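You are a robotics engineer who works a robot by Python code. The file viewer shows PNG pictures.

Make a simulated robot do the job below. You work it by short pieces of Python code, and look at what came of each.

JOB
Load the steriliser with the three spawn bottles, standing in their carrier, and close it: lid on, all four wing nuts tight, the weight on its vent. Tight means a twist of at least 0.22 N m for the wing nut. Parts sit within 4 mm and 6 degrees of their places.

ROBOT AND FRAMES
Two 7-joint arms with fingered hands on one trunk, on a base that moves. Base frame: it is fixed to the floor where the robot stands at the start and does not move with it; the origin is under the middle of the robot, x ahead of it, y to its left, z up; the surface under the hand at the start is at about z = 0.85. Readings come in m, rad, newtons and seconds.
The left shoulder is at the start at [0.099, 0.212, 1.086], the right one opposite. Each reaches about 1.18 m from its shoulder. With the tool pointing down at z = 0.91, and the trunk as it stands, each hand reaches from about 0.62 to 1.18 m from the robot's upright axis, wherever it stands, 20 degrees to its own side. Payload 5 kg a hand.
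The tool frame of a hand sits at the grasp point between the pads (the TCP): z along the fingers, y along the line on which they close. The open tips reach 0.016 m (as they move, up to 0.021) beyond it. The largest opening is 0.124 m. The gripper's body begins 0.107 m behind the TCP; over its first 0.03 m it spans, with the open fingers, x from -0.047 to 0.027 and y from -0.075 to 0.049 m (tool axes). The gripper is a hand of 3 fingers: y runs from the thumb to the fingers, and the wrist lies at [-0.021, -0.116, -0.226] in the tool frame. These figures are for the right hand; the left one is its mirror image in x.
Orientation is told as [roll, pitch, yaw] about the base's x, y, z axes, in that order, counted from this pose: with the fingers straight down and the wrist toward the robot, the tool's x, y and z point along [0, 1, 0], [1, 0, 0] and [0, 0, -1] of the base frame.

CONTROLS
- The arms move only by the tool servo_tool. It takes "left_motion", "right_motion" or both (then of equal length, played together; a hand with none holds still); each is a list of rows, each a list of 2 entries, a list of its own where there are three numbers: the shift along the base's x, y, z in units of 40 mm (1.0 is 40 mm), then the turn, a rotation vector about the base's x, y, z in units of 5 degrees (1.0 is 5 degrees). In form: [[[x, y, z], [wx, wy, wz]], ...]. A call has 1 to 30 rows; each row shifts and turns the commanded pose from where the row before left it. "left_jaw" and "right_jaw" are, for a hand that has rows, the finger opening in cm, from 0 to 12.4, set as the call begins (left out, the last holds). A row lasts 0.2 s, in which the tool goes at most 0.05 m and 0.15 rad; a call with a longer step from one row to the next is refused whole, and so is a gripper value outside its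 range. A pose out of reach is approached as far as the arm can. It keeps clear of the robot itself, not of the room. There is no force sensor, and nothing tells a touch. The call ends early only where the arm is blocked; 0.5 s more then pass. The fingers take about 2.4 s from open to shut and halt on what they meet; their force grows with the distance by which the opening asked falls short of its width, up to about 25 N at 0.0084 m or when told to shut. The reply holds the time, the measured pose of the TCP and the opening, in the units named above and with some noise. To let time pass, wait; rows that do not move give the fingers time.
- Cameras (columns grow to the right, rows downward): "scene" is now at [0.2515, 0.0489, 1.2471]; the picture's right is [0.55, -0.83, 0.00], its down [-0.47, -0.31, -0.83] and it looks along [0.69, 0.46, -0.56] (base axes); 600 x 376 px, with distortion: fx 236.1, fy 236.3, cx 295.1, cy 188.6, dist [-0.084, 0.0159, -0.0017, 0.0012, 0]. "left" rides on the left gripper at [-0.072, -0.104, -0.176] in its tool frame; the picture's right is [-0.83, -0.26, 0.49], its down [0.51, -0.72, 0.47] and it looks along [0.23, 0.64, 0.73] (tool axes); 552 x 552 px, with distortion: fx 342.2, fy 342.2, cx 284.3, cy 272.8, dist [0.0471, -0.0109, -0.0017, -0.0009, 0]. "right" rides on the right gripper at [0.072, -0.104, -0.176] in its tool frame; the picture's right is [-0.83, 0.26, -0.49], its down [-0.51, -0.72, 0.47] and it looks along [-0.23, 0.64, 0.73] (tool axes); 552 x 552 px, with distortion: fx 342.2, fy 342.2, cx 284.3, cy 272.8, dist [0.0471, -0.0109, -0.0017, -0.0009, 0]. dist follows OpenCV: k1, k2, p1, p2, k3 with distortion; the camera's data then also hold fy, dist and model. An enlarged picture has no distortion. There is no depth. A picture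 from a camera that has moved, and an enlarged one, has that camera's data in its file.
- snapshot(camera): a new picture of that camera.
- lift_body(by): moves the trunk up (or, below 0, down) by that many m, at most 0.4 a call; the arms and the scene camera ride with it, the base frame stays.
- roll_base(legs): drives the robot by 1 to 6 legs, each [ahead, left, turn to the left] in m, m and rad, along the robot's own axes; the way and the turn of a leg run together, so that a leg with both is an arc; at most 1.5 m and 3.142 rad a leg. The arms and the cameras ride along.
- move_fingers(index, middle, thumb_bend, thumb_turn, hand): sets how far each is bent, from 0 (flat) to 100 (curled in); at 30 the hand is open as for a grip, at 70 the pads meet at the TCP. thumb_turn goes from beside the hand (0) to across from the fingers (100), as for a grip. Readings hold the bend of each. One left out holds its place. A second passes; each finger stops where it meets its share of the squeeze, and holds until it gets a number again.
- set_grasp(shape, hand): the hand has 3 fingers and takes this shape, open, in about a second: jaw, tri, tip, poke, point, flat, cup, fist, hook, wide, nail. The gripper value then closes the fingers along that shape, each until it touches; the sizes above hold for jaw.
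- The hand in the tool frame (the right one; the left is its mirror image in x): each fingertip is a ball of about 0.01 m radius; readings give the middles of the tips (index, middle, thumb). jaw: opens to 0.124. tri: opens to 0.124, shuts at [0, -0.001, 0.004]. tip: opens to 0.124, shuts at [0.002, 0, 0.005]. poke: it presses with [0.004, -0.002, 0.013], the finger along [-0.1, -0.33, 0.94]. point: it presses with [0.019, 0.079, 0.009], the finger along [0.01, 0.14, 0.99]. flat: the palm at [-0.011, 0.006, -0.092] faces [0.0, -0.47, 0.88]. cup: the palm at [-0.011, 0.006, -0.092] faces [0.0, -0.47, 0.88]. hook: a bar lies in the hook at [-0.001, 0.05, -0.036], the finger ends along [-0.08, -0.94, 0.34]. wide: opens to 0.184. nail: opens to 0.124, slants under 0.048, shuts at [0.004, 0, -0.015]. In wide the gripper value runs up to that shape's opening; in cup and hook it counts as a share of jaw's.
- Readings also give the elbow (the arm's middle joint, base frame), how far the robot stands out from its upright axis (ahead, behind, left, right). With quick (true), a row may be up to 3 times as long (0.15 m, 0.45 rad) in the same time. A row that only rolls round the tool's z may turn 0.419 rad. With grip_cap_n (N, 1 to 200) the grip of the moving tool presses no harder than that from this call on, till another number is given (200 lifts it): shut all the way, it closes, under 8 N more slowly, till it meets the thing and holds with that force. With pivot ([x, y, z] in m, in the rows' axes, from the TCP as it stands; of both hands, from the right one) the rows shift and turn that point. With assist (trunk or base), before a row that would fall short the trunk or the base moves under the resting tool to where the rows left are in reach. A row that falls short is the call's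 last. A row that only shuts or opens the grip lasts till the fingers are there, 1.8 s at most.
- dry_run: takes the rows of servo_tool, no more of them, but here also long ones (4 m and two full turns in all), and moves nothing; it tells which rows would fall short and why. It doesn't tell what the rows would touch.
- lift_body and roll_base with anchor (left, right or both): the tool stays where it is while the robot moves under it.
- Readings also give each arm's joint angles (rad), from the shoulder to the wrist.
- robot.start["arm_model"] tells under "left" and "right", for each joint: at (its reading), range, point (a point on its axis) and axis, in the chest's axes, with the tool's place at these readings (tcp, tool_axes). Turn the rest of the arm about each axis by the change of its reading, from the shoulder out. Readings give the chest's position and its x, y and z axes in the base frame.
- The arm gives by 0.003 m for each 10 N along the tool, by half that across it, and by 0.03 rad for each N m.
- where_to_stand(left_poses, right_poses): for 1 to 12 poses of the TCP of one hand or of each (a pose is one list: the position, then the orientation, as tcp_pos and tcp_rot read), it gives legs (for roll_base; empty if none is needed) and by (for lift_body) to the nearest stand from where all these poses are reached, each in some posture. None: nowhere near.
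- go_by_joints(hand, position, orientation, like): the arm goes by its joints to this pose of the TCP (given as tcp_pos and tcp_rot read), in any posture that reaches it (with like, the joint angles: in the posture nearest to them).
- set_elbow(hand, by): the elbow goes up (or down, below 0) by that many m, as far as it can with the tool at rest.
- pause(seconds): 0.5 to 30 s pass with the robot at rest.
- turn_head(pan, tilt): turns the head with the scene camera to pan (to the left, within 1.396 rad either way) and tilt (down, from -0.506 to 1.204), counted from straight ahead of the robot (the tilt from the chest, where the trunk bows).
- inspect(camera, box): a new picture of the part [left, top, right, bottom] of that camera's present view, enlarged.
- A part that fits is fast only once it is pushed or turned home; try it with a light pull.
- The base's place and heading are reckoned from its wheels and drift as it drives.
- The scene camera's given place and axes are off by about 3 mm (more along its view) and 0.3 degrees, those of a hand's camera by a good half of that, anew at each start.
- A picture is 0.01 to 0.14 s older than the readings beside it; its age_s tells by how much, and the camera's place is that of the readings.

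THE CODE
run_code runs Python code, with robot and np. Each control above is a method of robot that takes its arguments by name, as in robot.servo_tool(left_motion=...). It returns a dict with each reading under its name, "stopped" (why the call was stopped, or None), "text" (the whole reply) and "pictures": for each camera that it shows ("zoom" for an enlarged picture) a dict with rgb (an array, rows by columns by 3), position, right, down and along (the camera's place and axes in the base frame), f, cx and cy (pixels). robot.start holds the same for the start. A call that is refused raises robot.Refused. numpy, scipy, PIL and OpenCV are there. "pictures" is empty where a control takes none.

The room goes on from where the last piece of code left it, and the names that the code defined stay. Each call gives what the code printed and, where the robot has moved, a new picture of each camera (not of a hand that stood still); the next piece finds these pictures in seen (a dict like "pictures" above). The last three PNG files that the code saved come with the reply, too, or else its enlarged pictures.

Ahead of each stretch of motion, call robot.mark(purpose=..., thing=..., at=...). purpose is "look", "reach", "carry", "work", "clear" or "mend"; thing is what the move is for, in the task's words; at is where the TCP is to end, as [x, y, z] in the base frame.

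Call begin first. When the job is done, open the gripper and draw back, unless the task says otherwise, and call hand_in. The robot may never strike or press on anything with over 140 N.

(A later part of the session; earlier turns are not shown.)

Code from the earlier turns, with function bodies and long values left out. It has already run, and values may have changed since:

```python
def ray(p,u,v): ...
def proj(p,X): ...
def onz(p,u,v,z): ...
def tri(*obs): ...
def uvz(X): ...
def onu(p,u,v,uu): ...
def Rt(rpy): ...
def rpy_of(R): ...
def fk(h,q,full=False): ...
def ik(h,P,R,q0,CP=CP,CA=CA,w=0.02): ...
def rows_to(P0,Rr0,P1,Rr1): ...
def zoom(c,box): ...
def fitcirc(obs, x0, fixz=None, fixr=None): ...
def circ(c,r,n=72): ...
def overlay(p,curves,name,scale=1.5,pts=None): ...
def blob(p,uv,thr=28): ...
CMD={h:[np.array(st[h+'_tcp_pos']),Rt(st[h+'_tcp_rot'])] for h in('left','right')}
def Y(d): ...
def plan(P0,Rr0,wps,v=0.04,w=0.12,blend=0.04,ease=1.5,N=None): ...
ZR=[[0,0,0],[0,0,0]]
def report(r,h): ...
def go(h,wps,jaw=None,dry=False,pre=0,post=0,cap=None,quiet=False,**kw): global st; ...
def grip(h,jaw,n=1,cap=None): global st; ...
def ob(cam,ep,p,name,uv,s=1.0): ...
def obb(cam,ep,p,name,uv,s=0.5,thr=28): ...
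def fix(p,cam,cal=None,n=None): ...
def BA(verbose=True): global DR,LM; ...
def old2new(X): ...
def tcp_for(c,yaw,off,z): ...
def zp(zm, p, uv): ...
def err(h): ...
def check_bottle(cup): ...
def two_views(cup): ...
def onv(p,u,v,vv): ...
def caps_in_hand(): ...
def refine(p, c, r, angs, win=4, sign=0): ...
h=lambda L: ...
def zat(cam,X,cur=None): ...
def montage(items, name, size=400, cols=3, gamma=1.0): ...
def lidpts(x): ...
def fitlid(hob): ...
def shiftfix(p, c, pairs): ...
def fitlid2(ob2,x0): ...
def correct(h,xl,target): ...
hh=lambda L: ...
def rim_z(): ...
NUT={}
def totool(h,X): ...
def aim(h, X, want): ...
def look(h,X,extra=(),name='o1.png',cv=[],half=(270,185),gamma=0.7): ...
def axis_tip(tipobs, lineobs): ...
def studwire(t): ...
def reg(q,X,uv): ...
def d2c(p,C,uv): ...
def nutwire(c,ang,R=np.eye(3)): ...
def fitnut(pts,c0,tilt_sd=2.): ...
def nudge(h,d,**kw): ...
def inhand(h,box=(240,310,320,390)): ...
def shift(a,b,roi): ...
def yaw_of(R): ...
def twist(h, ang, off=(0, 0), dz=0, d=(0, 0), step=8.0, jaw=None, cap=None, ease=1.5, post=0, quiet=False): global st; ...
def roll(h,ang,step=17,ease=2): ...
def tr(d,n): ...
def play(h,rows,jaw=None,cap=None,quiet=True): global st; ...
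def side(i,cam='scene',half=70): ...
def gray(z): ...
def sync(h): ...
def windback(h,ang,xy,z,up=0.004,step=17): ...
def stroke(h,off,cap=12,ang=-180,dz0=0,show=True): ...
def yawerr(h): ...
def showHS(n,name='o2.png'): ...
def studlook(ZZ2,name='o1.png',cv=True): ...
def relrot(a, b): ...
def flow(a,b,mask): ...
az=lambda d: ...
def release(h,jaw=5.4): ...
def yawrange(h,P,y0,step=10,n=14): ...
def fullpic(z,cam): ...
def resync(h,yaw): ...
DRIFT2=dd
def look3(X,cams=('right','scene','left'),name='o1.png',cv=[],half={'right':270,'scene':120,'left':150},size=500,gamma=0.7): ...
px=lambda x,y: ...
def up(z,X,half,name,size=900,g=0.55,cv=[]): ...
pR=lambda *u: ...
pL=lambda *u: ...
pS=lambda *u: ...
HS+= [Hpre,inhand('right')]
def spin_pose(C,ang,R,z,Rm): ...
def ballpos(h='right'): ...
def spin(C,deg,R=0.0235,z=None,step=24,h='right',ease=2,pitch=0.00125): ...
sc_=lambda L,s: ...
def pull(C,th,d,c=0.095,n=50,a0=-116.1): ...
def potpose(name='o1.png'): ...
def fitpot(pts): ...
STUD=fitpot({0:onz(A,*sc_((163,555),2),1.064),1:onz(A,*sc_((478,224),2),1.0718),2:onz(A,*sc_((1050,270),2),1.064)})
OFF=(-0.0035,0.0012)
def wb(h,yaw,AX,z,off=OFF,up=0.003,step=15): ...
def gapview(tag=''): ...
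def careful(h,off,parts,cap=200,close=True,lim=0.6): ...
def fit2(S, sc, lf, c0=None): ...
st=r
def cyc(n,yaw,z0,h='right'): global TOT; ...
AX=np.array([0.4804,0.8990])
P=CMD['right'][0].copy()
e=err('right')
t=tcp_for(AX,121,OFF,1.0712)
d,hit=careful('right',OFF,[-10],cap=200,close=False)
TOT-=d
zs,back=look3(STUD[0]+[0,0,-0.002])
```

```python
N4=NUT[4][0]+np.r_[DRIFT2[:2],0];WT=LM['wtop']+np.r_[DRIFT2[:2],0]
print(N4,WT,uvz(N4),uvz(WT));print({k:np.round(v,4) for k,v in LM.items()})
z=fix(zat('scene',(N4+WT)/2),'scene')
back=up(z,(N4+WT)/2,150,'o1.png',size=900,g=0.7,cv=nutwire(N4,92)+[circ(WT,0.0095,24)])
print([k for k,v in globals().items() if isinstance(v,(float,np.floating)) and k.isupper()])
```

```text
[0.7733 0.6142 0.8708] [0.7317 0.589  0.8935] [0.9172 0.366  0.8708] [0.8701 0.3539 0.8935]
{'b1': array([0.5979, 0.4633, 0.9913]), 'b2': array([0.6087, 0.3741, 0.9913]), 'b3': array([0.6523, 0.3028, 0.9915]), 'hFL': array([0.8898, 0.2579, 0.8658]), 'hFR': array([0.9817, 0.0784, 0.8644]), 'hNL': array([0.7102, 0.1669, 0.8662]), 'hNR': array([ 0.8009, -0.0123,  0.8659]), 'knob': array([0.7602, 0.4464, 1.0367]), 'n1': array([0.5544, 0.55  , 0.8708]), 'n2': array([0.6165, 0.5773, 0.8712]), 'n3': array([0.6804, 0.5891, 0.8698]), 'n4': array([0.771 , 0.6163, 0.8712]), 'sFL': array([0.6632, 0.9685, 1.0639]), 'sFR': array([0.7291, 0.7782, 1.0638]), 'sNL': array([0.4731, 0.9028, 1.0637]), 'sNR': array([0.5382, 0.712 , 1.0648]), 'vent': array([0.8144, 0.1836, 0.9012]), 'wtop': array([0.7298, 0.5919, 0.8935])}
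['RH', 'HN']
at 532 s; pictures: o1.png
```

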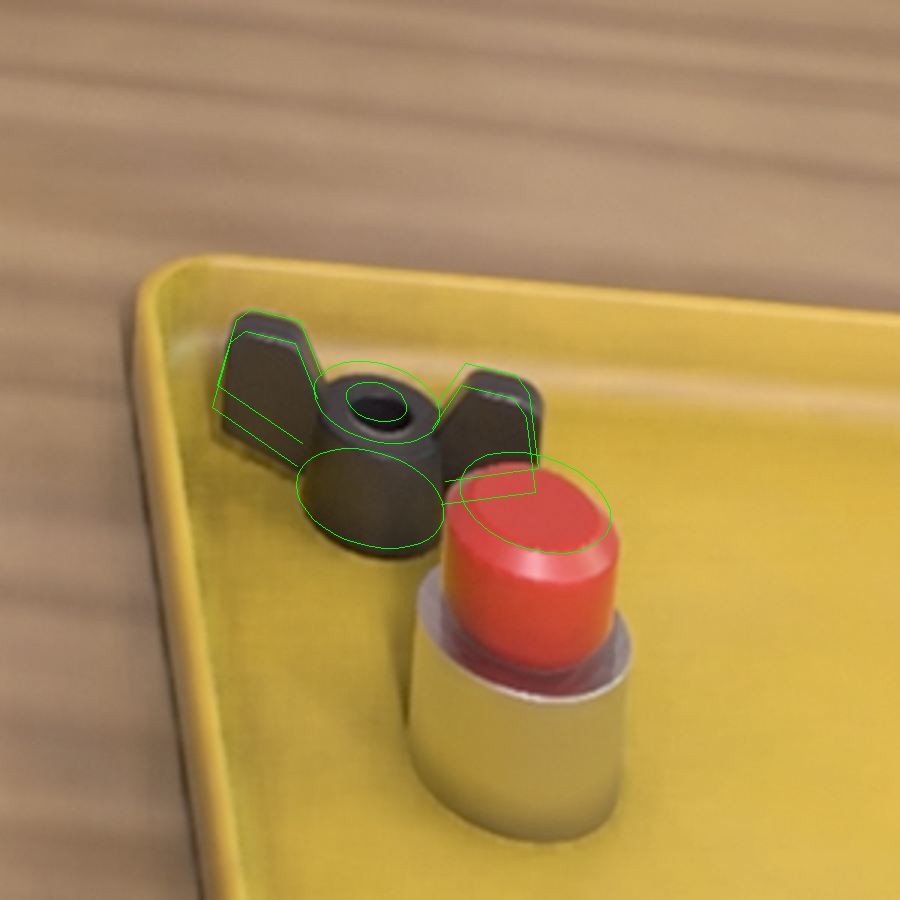

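```python
N4=onz(*back(380,411),0.8708);WT=onz(*back(530,508),0.8935);print(N4,WT,uvz(N4),uvz(WT))
for p in [(300,270),(700,307),(160,400),(205,700)]: print(uvz(onz(*back(*p),0.868)))
z2=fix(zoom('scene',[175,195,335,295]),'scene')
PCn=np.array([0.607,0.831,1.0515])
bk=montage([(z2,PCn,188,[circ(PCn,0.112,72),circ(PCn,0.12,72)])],'o2.png',900,1,0.8)
resync('right',0)
T=tcp_for(N4,3,(-0.0035,0.003),0.915)
P0=CMD['right'][0].copy()
wps=[(P0+[0,0,0.07],None),((0.54,0.70,1.15),45),((0.68,0.58,1.10),8),((T[0]-0.01,T[1]-0.01,0.99),3),(T,3)]
rows,_,_=plan(*CMD['right'],wps,v=0.04,w=0.12);print(len(rows));print(robot.dry_run(right_motion=rows)['text'])
```

```text
[0.7715 0.6134 0.8708] [0.7302 0.5894 0.8935] [0.9153 0.3658 0.8708] [0.8688 0.3547 0.8935]
[0.9496 0.3725 0.868 ]
[0.9494 0.3143 0.868 ]
[0.9168 0.3964 0.868 ]
[0.8581 0.3962 0.868 ]
19
every row is in reach
right fingertips at the last pose, as now bent (base frame): [[0.805, 0.628, 0.911], [0.806, 0.603, 0.911], [0.731, 0.615, 0.912]]
at 532 s; pictures: scene, o2.png
```

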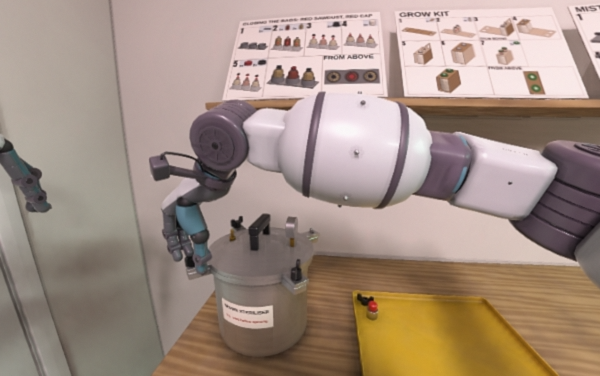

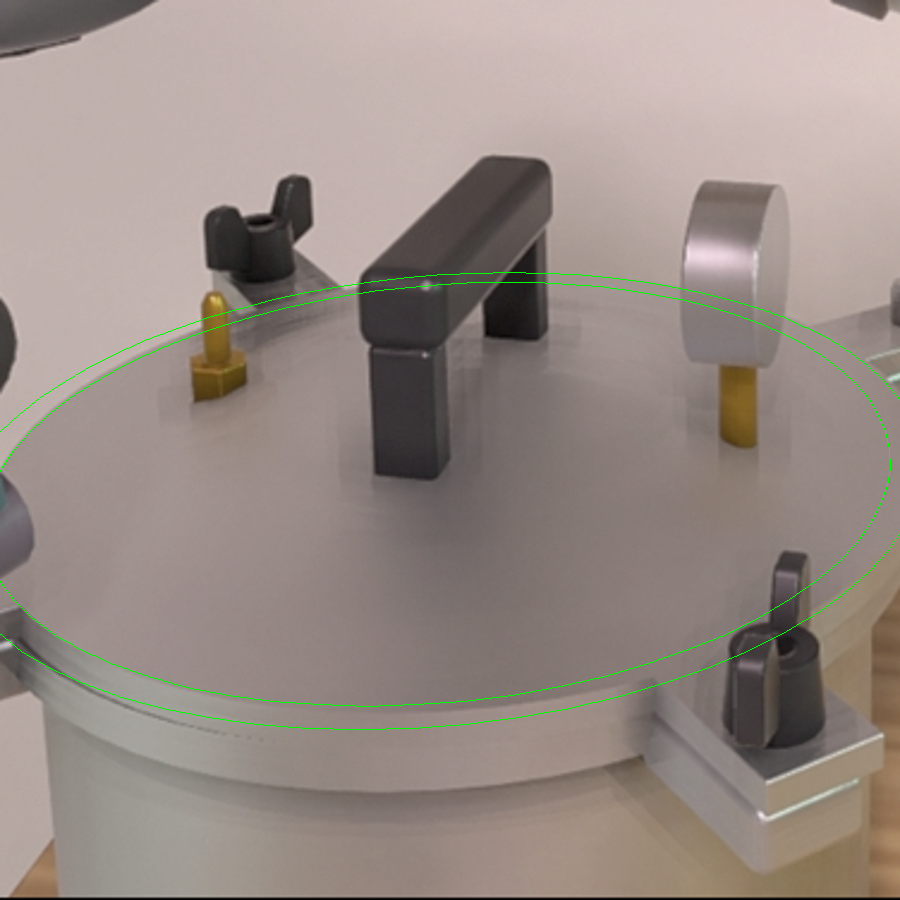

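```python
robot.mark(purpose='reach',thing='wing nut 4',at=[float(T[0]),float(T[1]),0.875])
rows,Pe,Re=plan(*CMD['right'],wps,v=0.04,w=0.12)
play('right',rows[:3]);play('right',rows[3:]+[ZR],jaw=2.3,quiet=False)
zs,back=look('right',N4)
print(totool('right',N4),st['right_fingertips'])
```

```text
right t 536.2 stop None pos [0.7677 0.6174 0.9177] rpy [-0.2  0.2  3.2] err mm [-0.7  0.6  2.7] deg [-0.24  0.16  0.15] w 0.0207
[-0.004   0.0038  0.0469] [[0.0073, 0.0216, 0.0054], [-0.0155, 0.0213, 0.0047], [0.0, -0.0219, 0.0039]]
at 536 s; pictures: scene, right, o1.png
```

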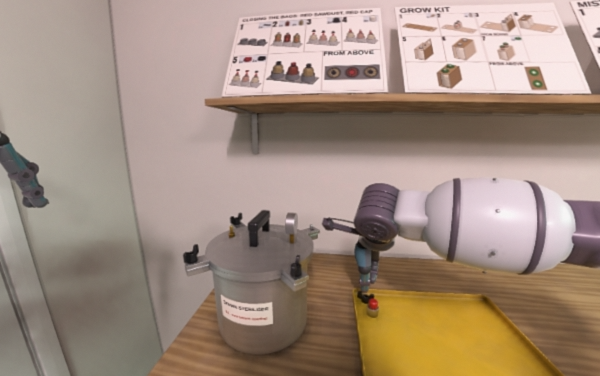

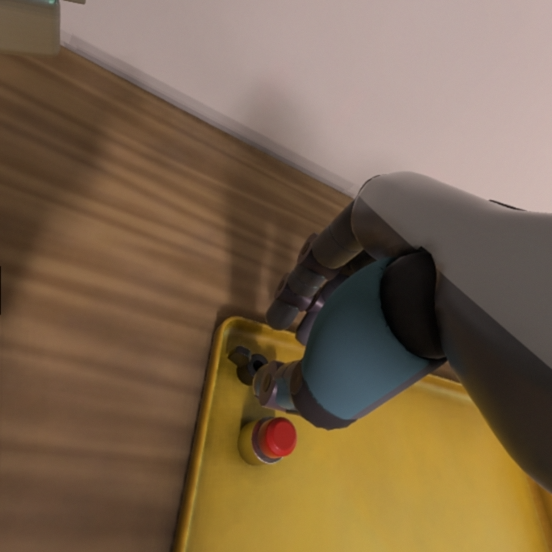

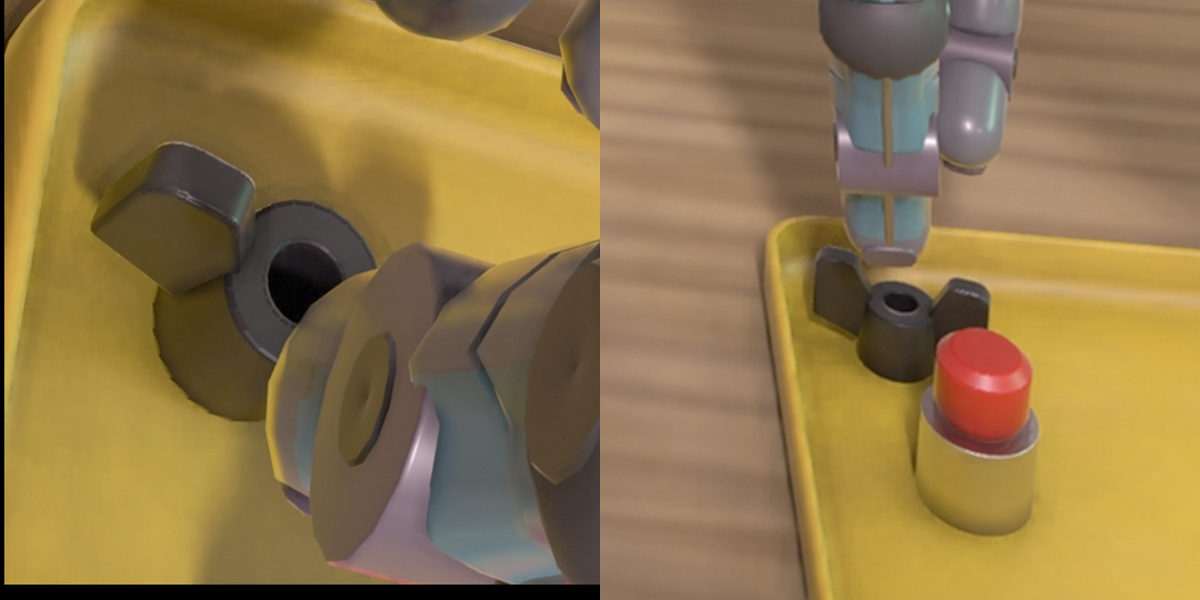

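```python
X=onz(*back(305,283),0.8708);print(X,totool('right',X),tri(back(305,283),back(900,301)))
w=onz(*back(195,168),0.8788);print('wing dir',np.degrees(np.arctan2(*(w-X)[[1,0]])))
WZ=[fix(zat('right',WT-[0,0,0.015]),'right'),fix(zat('scene',WT-[0,0,0.015]),'scene')]
bw=montage([(WZ[0],WT-[0,0,0.015],270,[]),(WZ[1],WT-[0,0,0.015],110,[])],'o2.png',600,2,0.7)
T=aim('right',X,(-0.0035,0.0022,0.0042));print(T)
go('right',[(T+[0,0,0.012],None),(T,None)],v=0.009,post=1,blend=0.008)
zs,back=look('right',N4)
print(totool('right',X),st['right_fingertips'])
```

```text
[0.7735 0.6136 0.8708] [-0.004   0.0057  0.0469] (array([0.7741, 0.6133, 0.869 ]), array([0.4, 0.4]))
wing dir 87.87601703441725
[0.7718 0.6163 0.8723]
right t 538.3 stop None pos [0.7711 0.6149 0.8762] rpy [-0.1 -0.1  3. ] err mm [-0.7 -1.4  3.9] deg [-0.11 -0.12 -0.02] w 0.0204
[-0.0014  0.0023  0.0054] [[0.0076, 0.0201, 0.0053], [-0.0155, 0.0213, 0.0047], [0.0, -0.0219, 0.0039]]
at 539 s; pictures: scene, right, o2.png, o1.png
```

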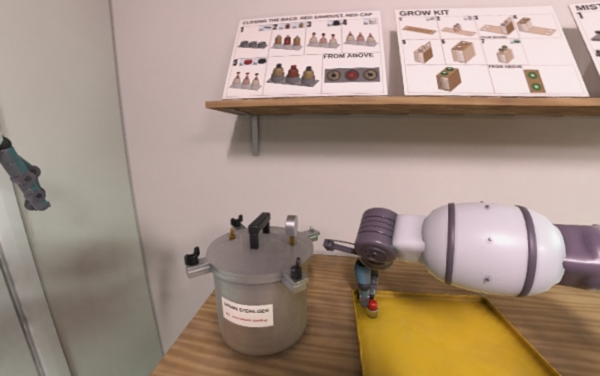

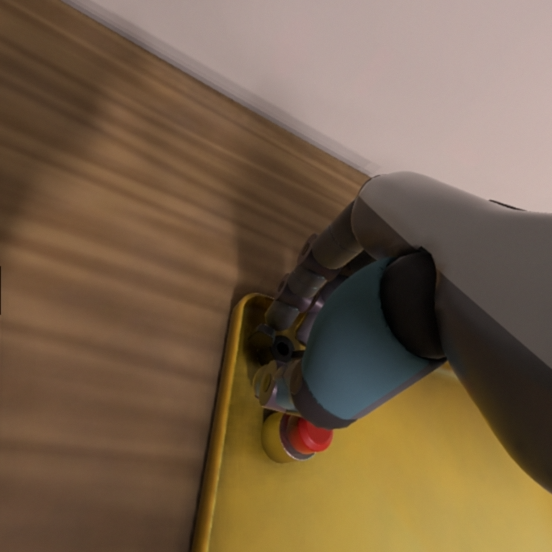

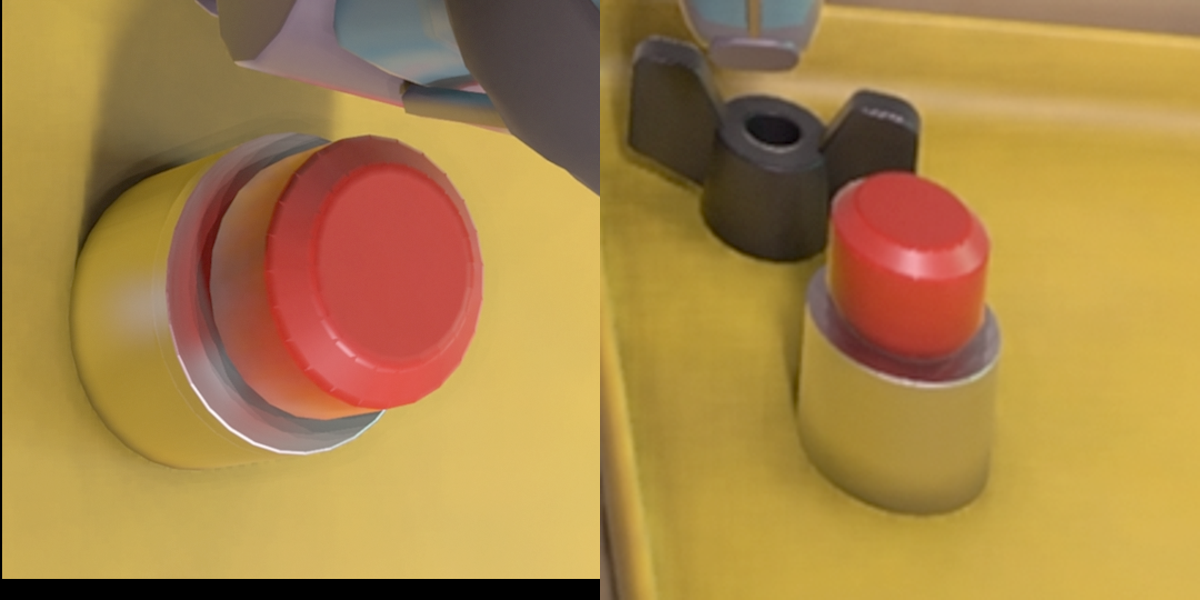

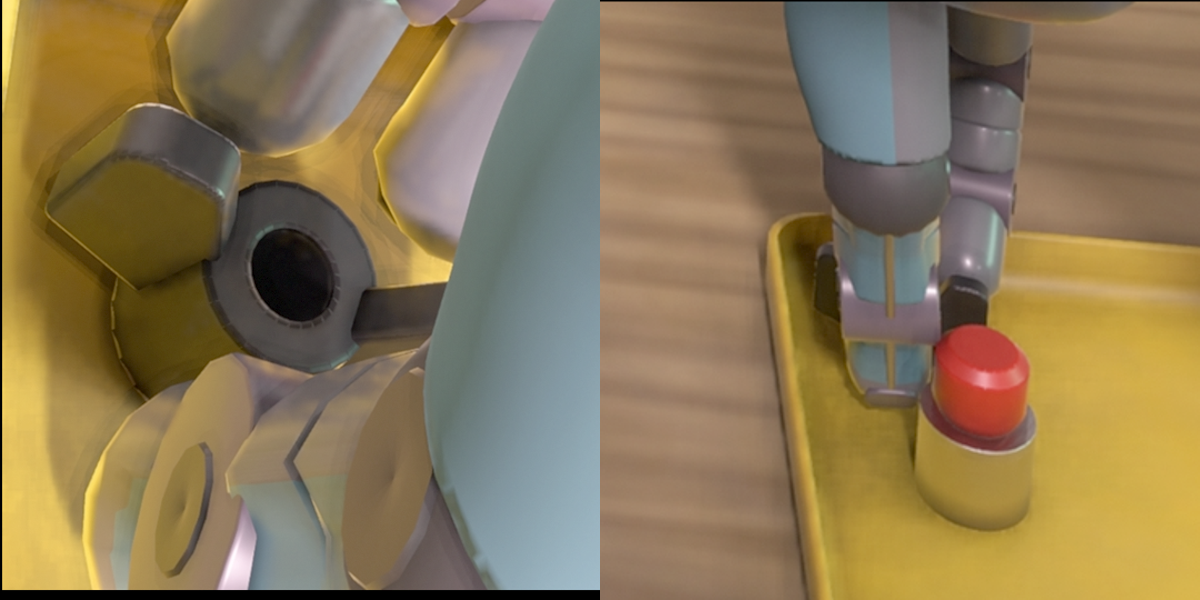

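```python
WT=tri(bw(392,262),bw(909,211));print('weight top',WT);WT=WT[0]
X=onz(*back(293,275),0.8703);o=totool('right',X);print(X,o)
T=aim('right',X,(-0.0035,0.0020,0.0040));print(T-CMD['right'][0])
nudge('right',T-CMD['right'][0],post=0)
grip('right',0,n=1,cap=12)
zs,back=look('right',N4)
```

```text
weight top (array([0.7319, 0.5891, 0.8929]), array([0.6, 0.6]))
[0.7737 0.6147 0.8703] [-0.0003  0.0026  0.0059]
[ 0.0004  0.0032 -0.0019]
right t 539.5 stop None pos [0.7716 0.6176 0.8729] rpy [-0.1 -0.2  3. ] err mm [-0.6 -1.9  2.5] deg [-0.1  -0.23 -0.02] w 0.0207
right t 540.7 stop None pos [0.7724 0.619  0.8723] rpy [-0.2  0.   3.1] err mm [ 0.2 -0.5  1.9] deg [-0.23 -0.01  0.09] w 0.0098
   tips [[0.0083, 0.0134, 0.005], [-0.016, 0.0155, 0.0042], [0.0, -0.0143, 0.0031]] bend [67.0, 67.0, 67.0, 100.0]
at 541 s; pictures: scene, right, o1.png
```

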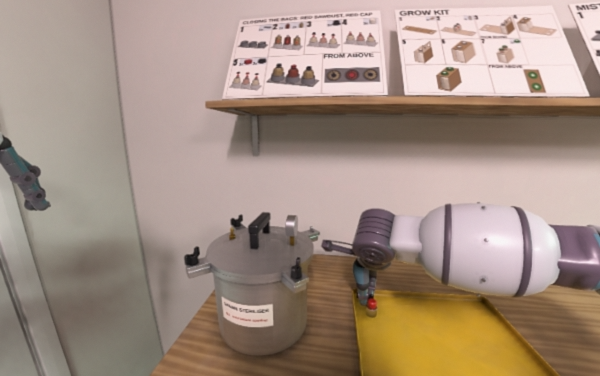

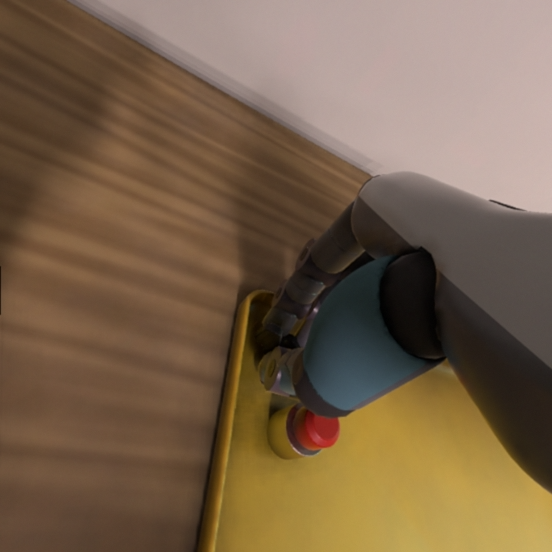

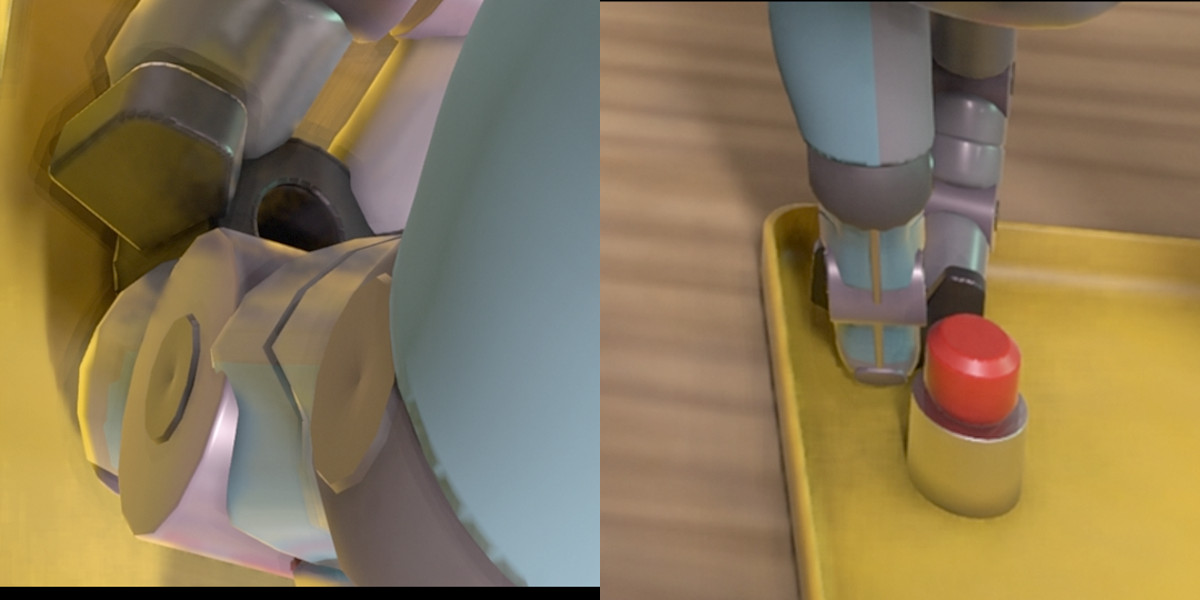

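```python
raw,back=studlook([('scene',2),('left',2),('right',2)])
```

```text
at 541 s; pictures: o1.png
```

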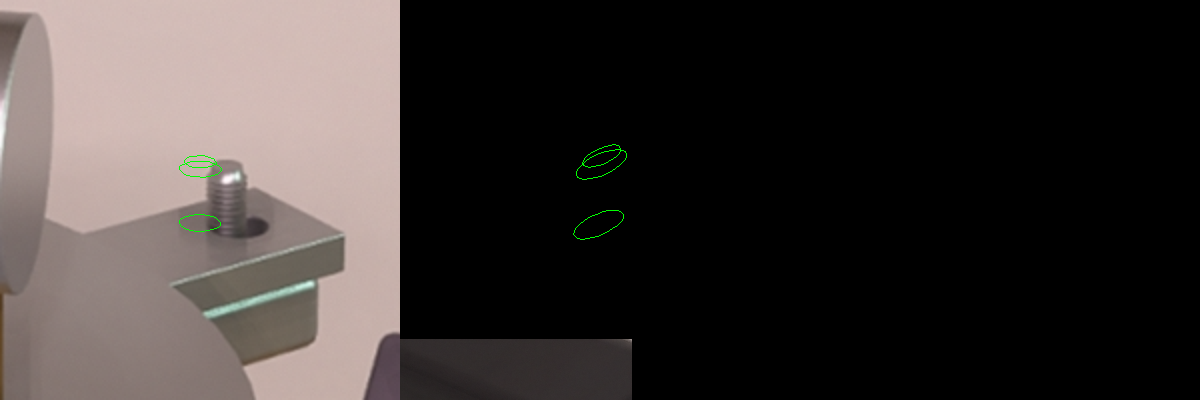

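```python
S=onz(*back(227,165),1.0643);print(S);STUD[2]=S
resync('right',0)
P0=CMD['right'][0].copy()
T=tcp_for(STUD[2],90,OFF,1.094)
robot.mark(purpose='carry',thing='wing nut 4',at=[float(T[0]),float(T[1]),1.078])
go('right',[(P0+[0,0,0.03],None)],v=0.008,ease=1)
HS.append(inhand('right'));showHS(1)
wps=[(P0+[0.0,0,0.12],10),((0.755,0.655,1.11),45),((T[0]+0.004,T[1]-0.02,1.11),86),(T,90)]
rows,_,_=plan(*CMD['right'],wps,v=0.035,w=0.12,blend=0.03);print(len(rows))
print(robot.dry_run(right_motion=rows[:30])['text']);print(st['right_gripper_width'])
```

```text
[0.7307 0.7556 1.0643]
right t 542.1 stop None pos [0.7737 0.6188 0.9018] rpy [-0.1  0.2  3. ] err mm [ 1.3 -0.2 -0.5] deg [ 0.11  0.18 -0.11] w 0.0104
16
every row is in reach
right fingertips at the last pose, as now bent (base frame): [[0.718, 0.769, 1.09], [0.743, 0.77, 1.088], [0.727, 0.741, 1.091]]
0.0104
at 542 s; pictures: scene, right, o2.png
```

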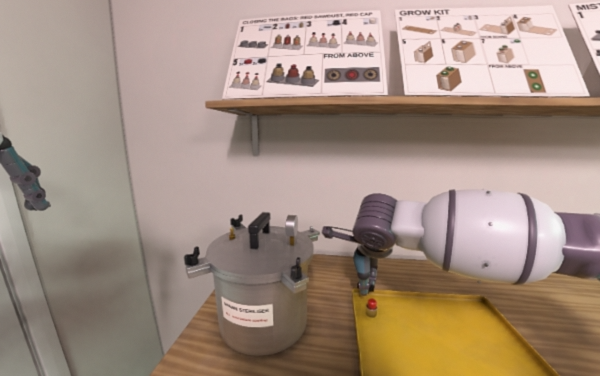

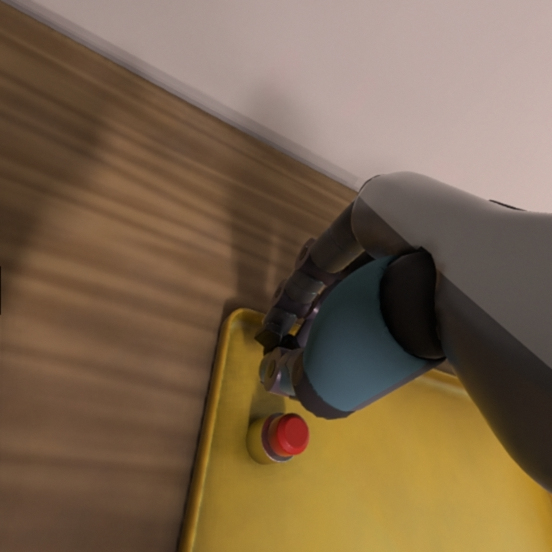

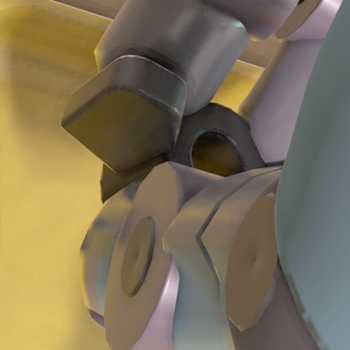

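```python
go('right',wps,v=0.035,w=0.12,blend=0.03,post=1)
zs,back=look('right',STUD[2]+[0,0,0.010],half=(270,100))
```

```text
right t 545.8 stop None pos [0.7265 0.7548 1.0946] rpy [-0.2  0.1 90.2] err mm [-0.7  0.4  0.6] deg [-0.11 -0.17  0.18] w 0.0102
at 546 s; pictures: scene, right, o1.png
```

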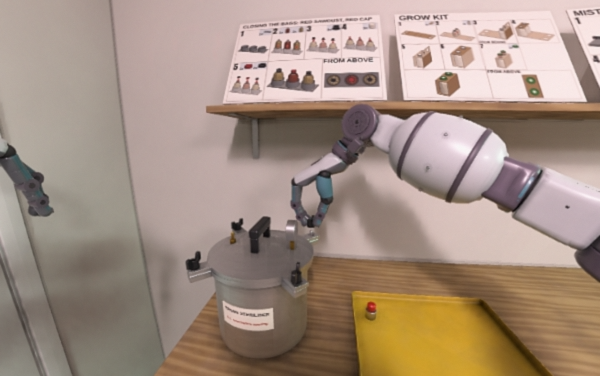

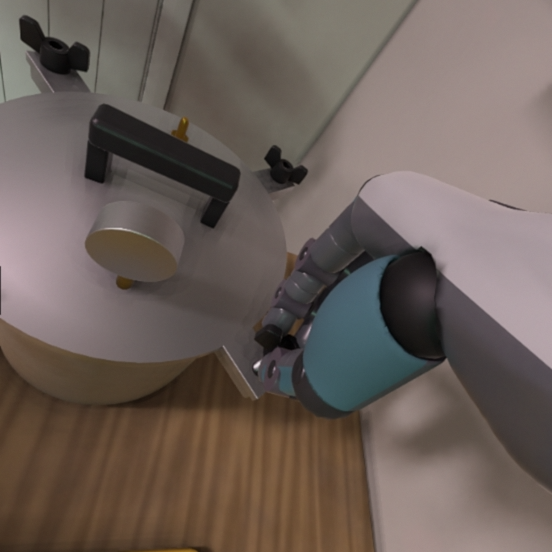

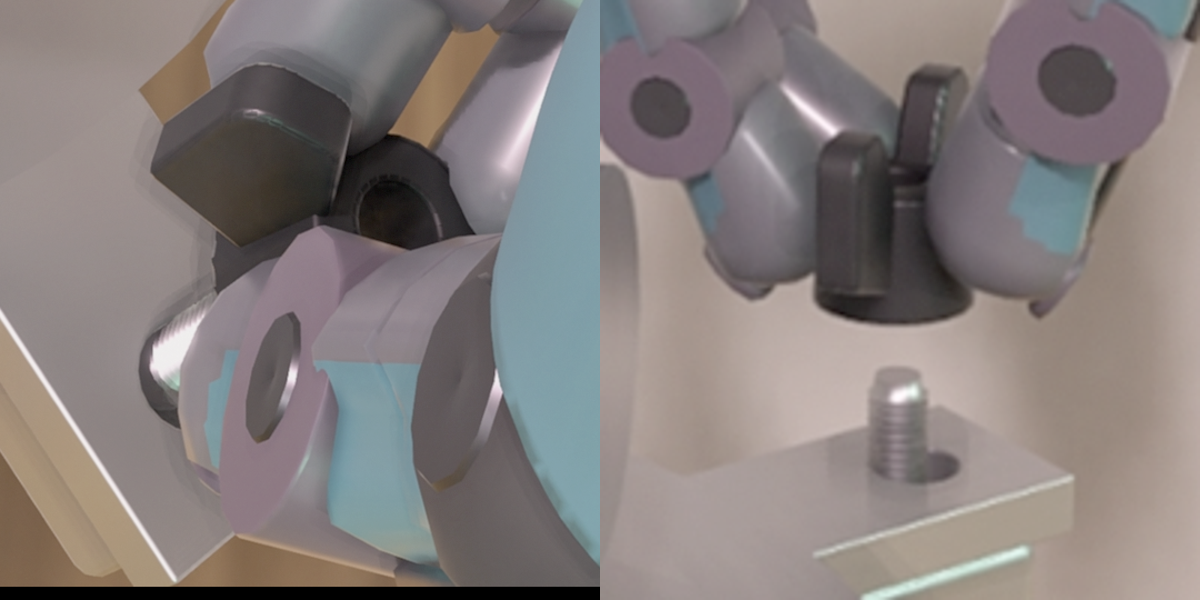

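```python
S=onz(*back(897,374),1.0643);C=onz(*back(1073,478),1.0515);print(S,C, onz(*back(176,580),1.0515), tri(back(1073,478),back(176,580)))
zsA,backA=zs,back
b2=montage([(zs[0],S-[0,0,0.008],110,studwire(S)),(zs[0],S+[0,0,0.026],130,[circ(S+[0,0,0.0262],0.0042,24),circ(S+[0,0,0.0262],0.0087,36)])],'o2.png',650,2,0.55)
```

```text
[0.7307 0.7559 1.0643] [0.737  0.734  1.0515] [0.7361 0.7351 1.0515] (array([0.736 , 0.7343, 1.0521]), array([0.6, 0.6]))
at 546 s; pictures: o2.png
```

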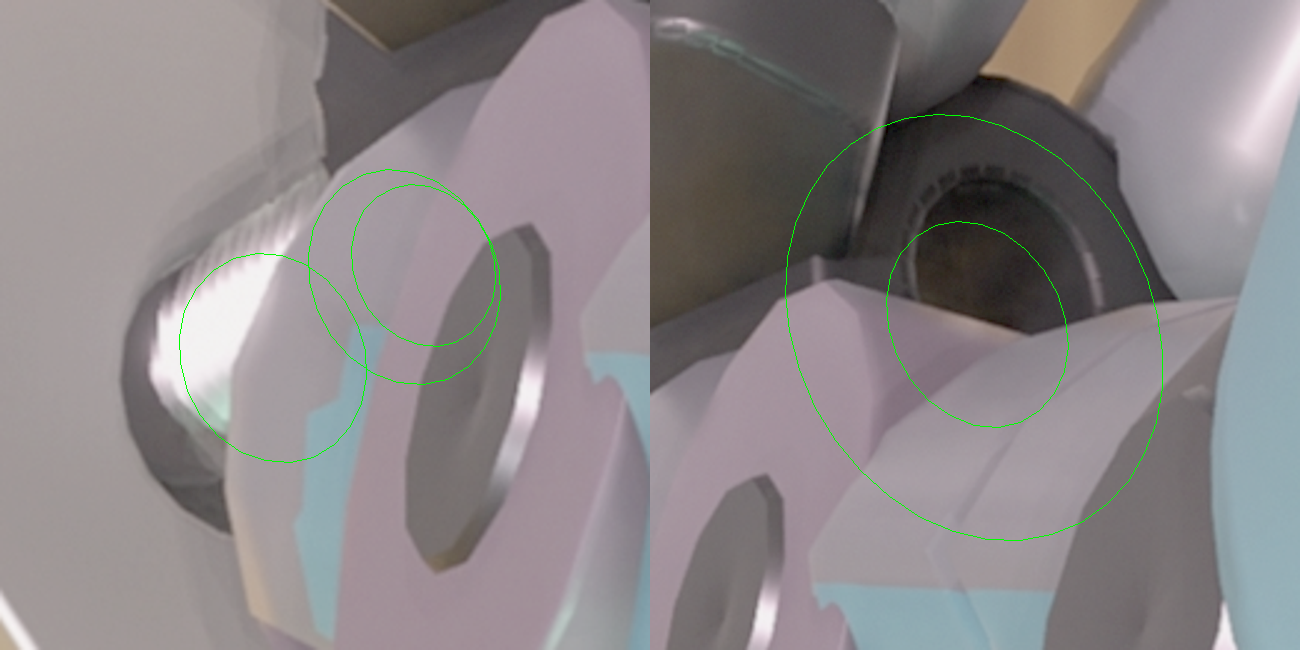

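```python
Xn=onz(*b2(1003,283),1.0643+0.0262);print('nut (right cam)',Xn,'in tool',totool('right',Xn))
for zc in (1.0515,1.0521):
    C=onz(*backA(1073,478),zc)
    q=reg(zsA[0],C,backA(176,580)[1:]);qs=zsA[1]
    pts=[(q,'c',np.array(b2(1003,283)[1:])),(q,'bot',b2(322,100)[1:]),(q,'bot',b2(325,160)[1:])]+[(qs,'bot',backA(*p)[1:]) for p in [(814,296),(830,312),(860,321),(895,324),(930,322),(958,314),(973,299)]]+[(qs,'top',backA(905,203)[1:])]
    top,R,bot=fitnut(pts,S+[0,0,0.026]);print(zc,'bottom - tip',((bot-S)*1000).round(1),'top - tip',((top-S)*1000).round(1))
    b3=montage([(q,S-[0,0,0.008],110,studwire(S)),(qs,S+[0,0,0.01],80,studwire(S)+nutwire(top,175,R)[:3])],'o2.png' if zc<1.052 else 'o3.png',600,2,0.55)
```

```text
nut (right cam) [0.7313 0.7581 1.0905] in tool [-0.0048  0.0033  0.0041]
nut top [0.732  0.7569 1.0905] tilt [0.5 0.1] res [-0.8 -0.2  0.2  0.8 -0.3  0.3 -0.2 -0.7 -0.5 -0.5 -0.4  1.5  0.3  0.1]
1.0515 bottom - tip [ 1.2  1.1 10.2] top - tip [ 1.2  1.  26.2]
nut top [0.7306 0.7563 1.0911] tilt [ 0.9 -0. ] res [-0.7 -0.4  0.2  0.8 -0.4  0.4 -0.1 -0.7 -0.6 -0.6 -0.4  1.5  0.5 -0. ]
1.0521 bottom - tip [-0.1  0.6 10.8] top - tip [-0.1  0.4 26.8]
at 546 s; pictures: o2.png, o3.png
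```

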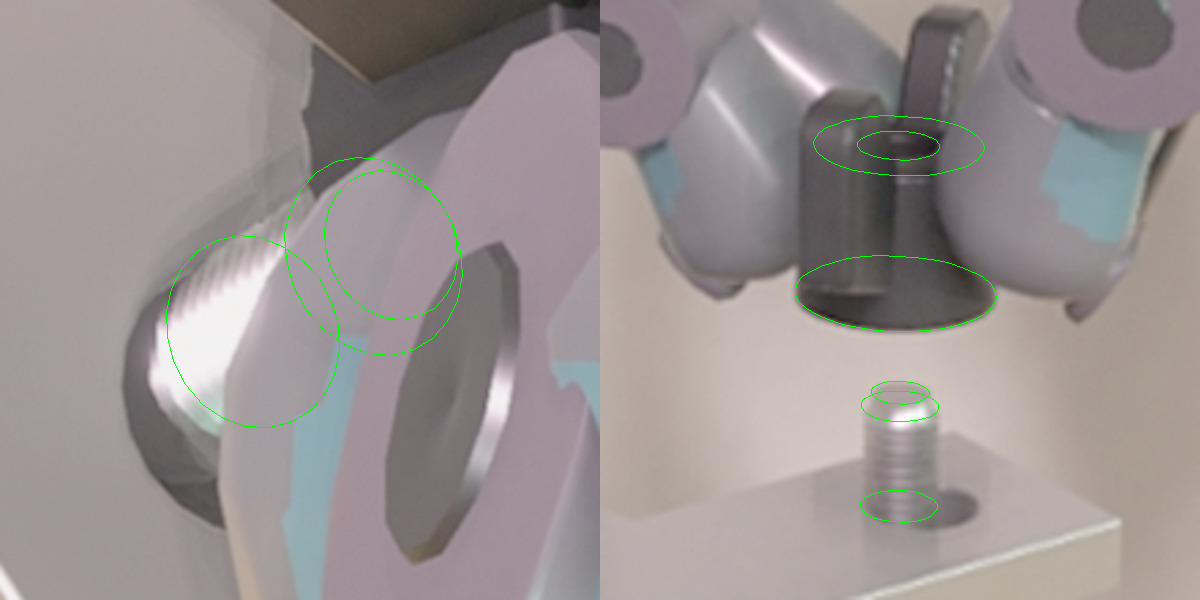

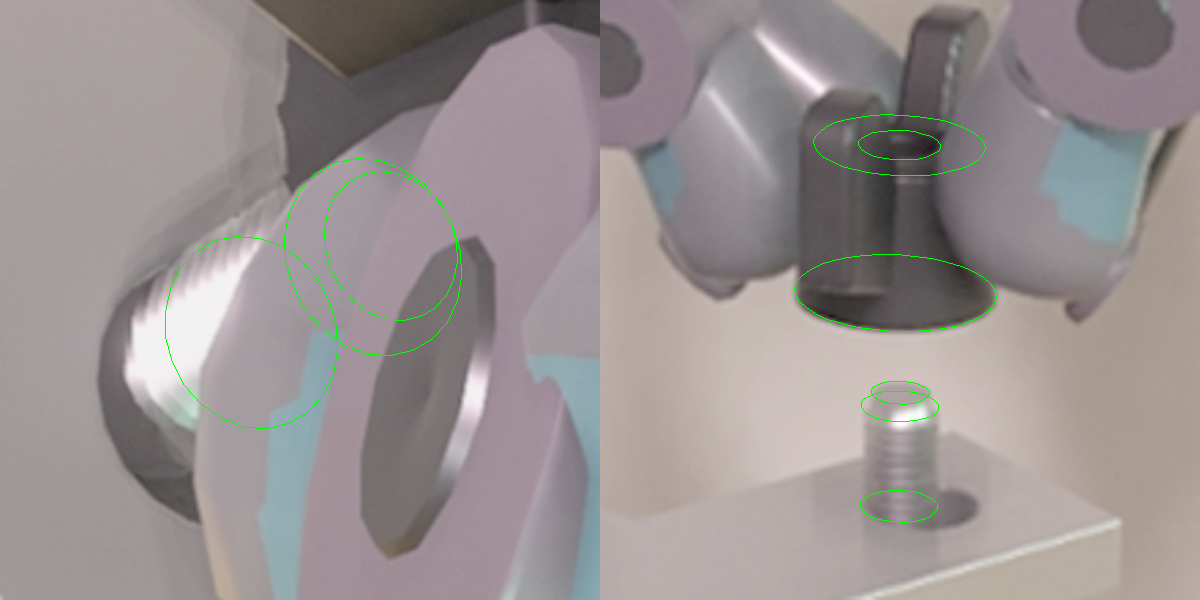

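```python
STUD[2]=S
nudge('right',[-0.0008,-0.0009,-0.0072])
zs,back=look('right',STUD[2]+[0,0,0.004],half=(270,100))
```

```text
right t 546.8 stop None pos [0.7256 0.754  1.0859] rpy [-0.2  0.1 90.1] err mm [-0.8  0.5 -0.9] deg [-0.11 -0.17  0.07] w 0.0102
at 547 s; pictures: scene, right, o1.png
```

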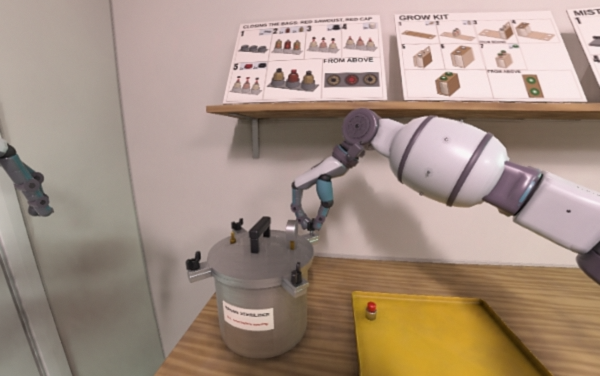

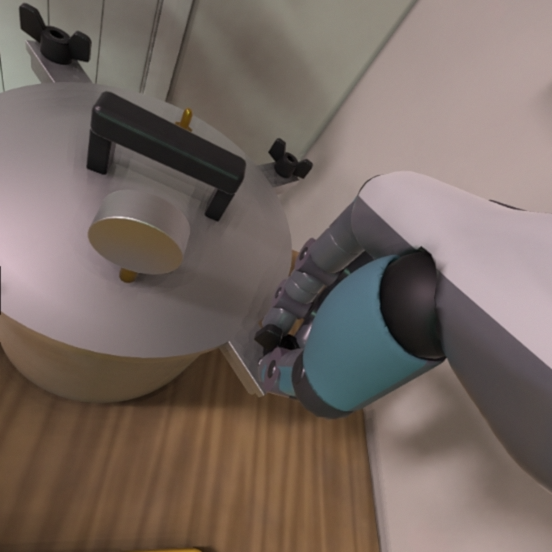

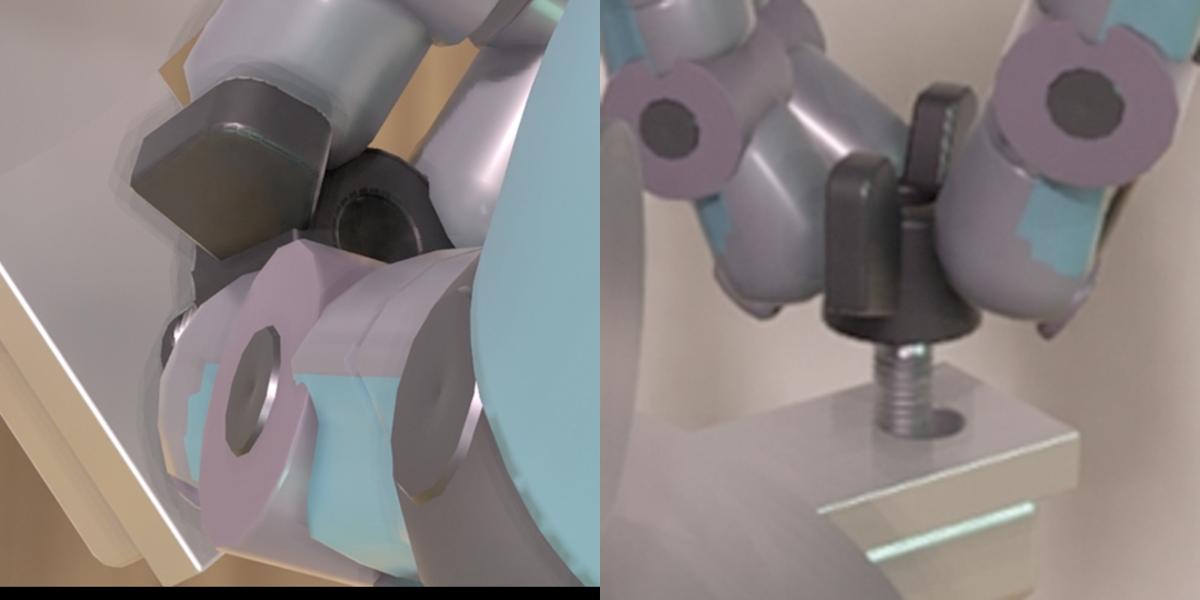

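```python
C=onz(*backA(1073,478),1.0517)
q=reg(zs[0],C,back(202,568)[1:]);qs=reg(zs[1],C,back(1077,434)[1:])
# the nut is fixed in the hand picture: same full-frame ray as before
cpx=np.array(back(377,236)[1:])
pts=[(q,'c',cpx),(q,'bot',back(193,262)[1:]),(q,'bot',back(197,298)[1:])]+[(qs,'bot',back(*p)[1:]) for p in [(824,318),(840,333),(870,342),(903,345),(938,343),(966,335),(982,320)]]+[(qs,'top',back(914,225)[1:])]
top,R,bot=fitnut(pts,S+[0,0,0.02]);d=bot-S;print('bottom - tip',(d*1000).round(1),'top - tip',((top-S)*1000).round(1),'in tool',totool('right',top))
if np.hypot(*d[:2])<0.0008:
    nudge('right',[-d[0]*0.5,-d[1]*0.5,-(d[2]+0.0083)],v=0.003)
    HS.append(inhand('right'));showHS(2)
    zs,back=look('right',STUD[2]+[0,0,0.0],half=(270,100))
```

```text
nut top [0.7308 0.7557 1.0825] tilt [ 0.8 -0.7] res [-0.5 -0.2  0.8 -0.2 -0.3  0.4 -0.3 -0.7 -0.6 -0.3 -0.1  1.5  0.4 -0.4]
bottom - tip [ 0.3 -0.   2.2] top - tip [ 0.1 -0.2 18.2] in tool [-0.0052  0.0017  0.0034]
right t 548.3 stop None pos [0.7258 0.7546 1.0772] rpy [-0.1  0.2 90.1] err mm [-0.4  1.1  0.9] deg [-0.17 -0.11  0.07] w 0.0087
at 548 s; pictures: scene, right, o2.png, o1.png
```

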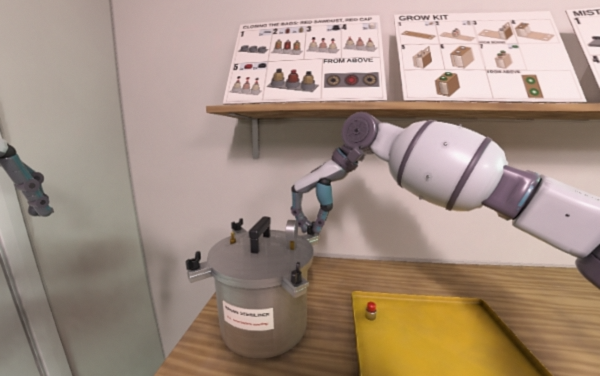

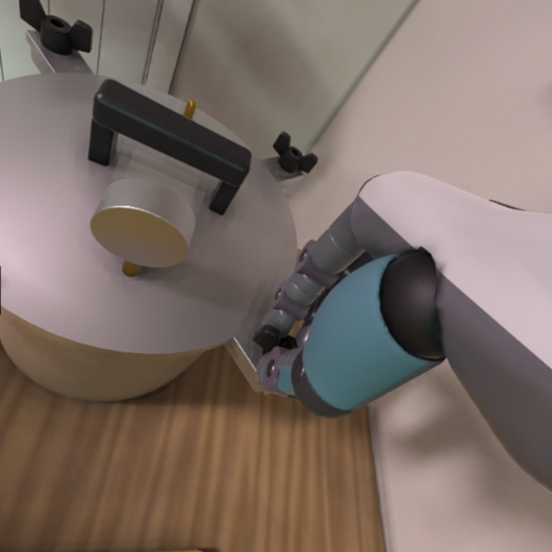

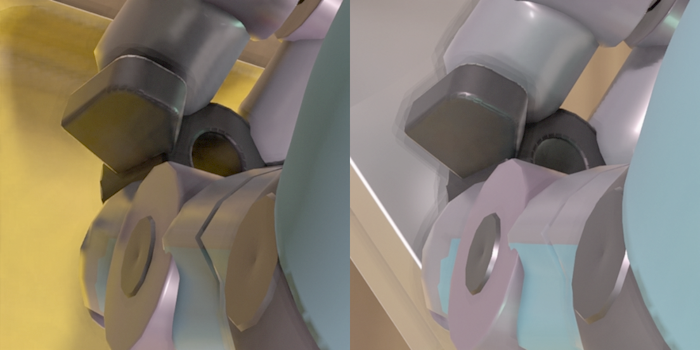

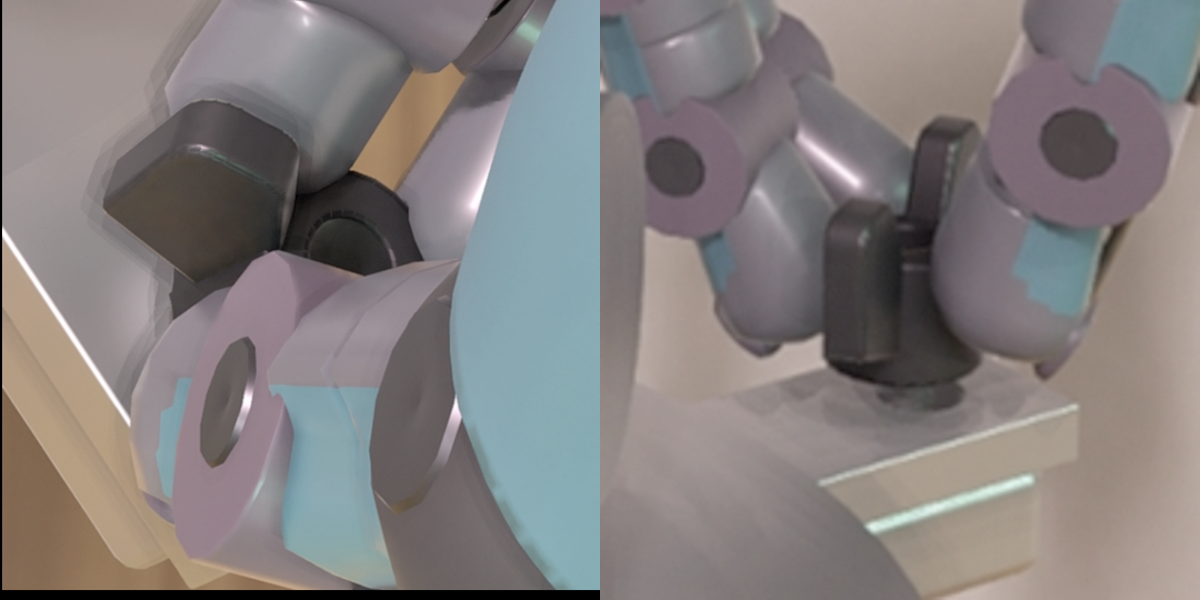

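```python
robot.mark(purpose='work',thing='wing nut 4',at=[0.731,0.756,1.071])
print(robot.dry_run(right_motion=roll('right',-165,8.4))['text'])
r=twist('right',-160,off=(-0.0046,0.0012),dz=-0.0008,step=8.4);HS.append(inhand('right'));TOT=160
showHS(2)
zs,back=look('right',STUD[2]+[0,0,0.0],half=(270,100))
print(totool('right',np.r_[S[:2],1.072]))
```

```text
every row is in reach
right fingertips at the last pose, as now bent (base frame): [[0.738, 0.743, 1.071], [0.714, 0.737, 1.072], [0.724, 0.768, 1.072]]
right t 552.9 stop None pos [0.7323 0.7608 1.0768] rpy [  0.    0.1 -70.1] err mm [-2.4  3.4  1.3] deg [ 0.05  0.02 -0.07] w 0.0096
   tips [[0.0081, 0.0116, 0.004], [-0.0162, 0.0149, 0.003], [-0.0015, -0.0143, 0.0026]]
[-0.0032  0.0041  0.0048]
at 553 s; pictures: scene, right, o2.png, o1.png
```

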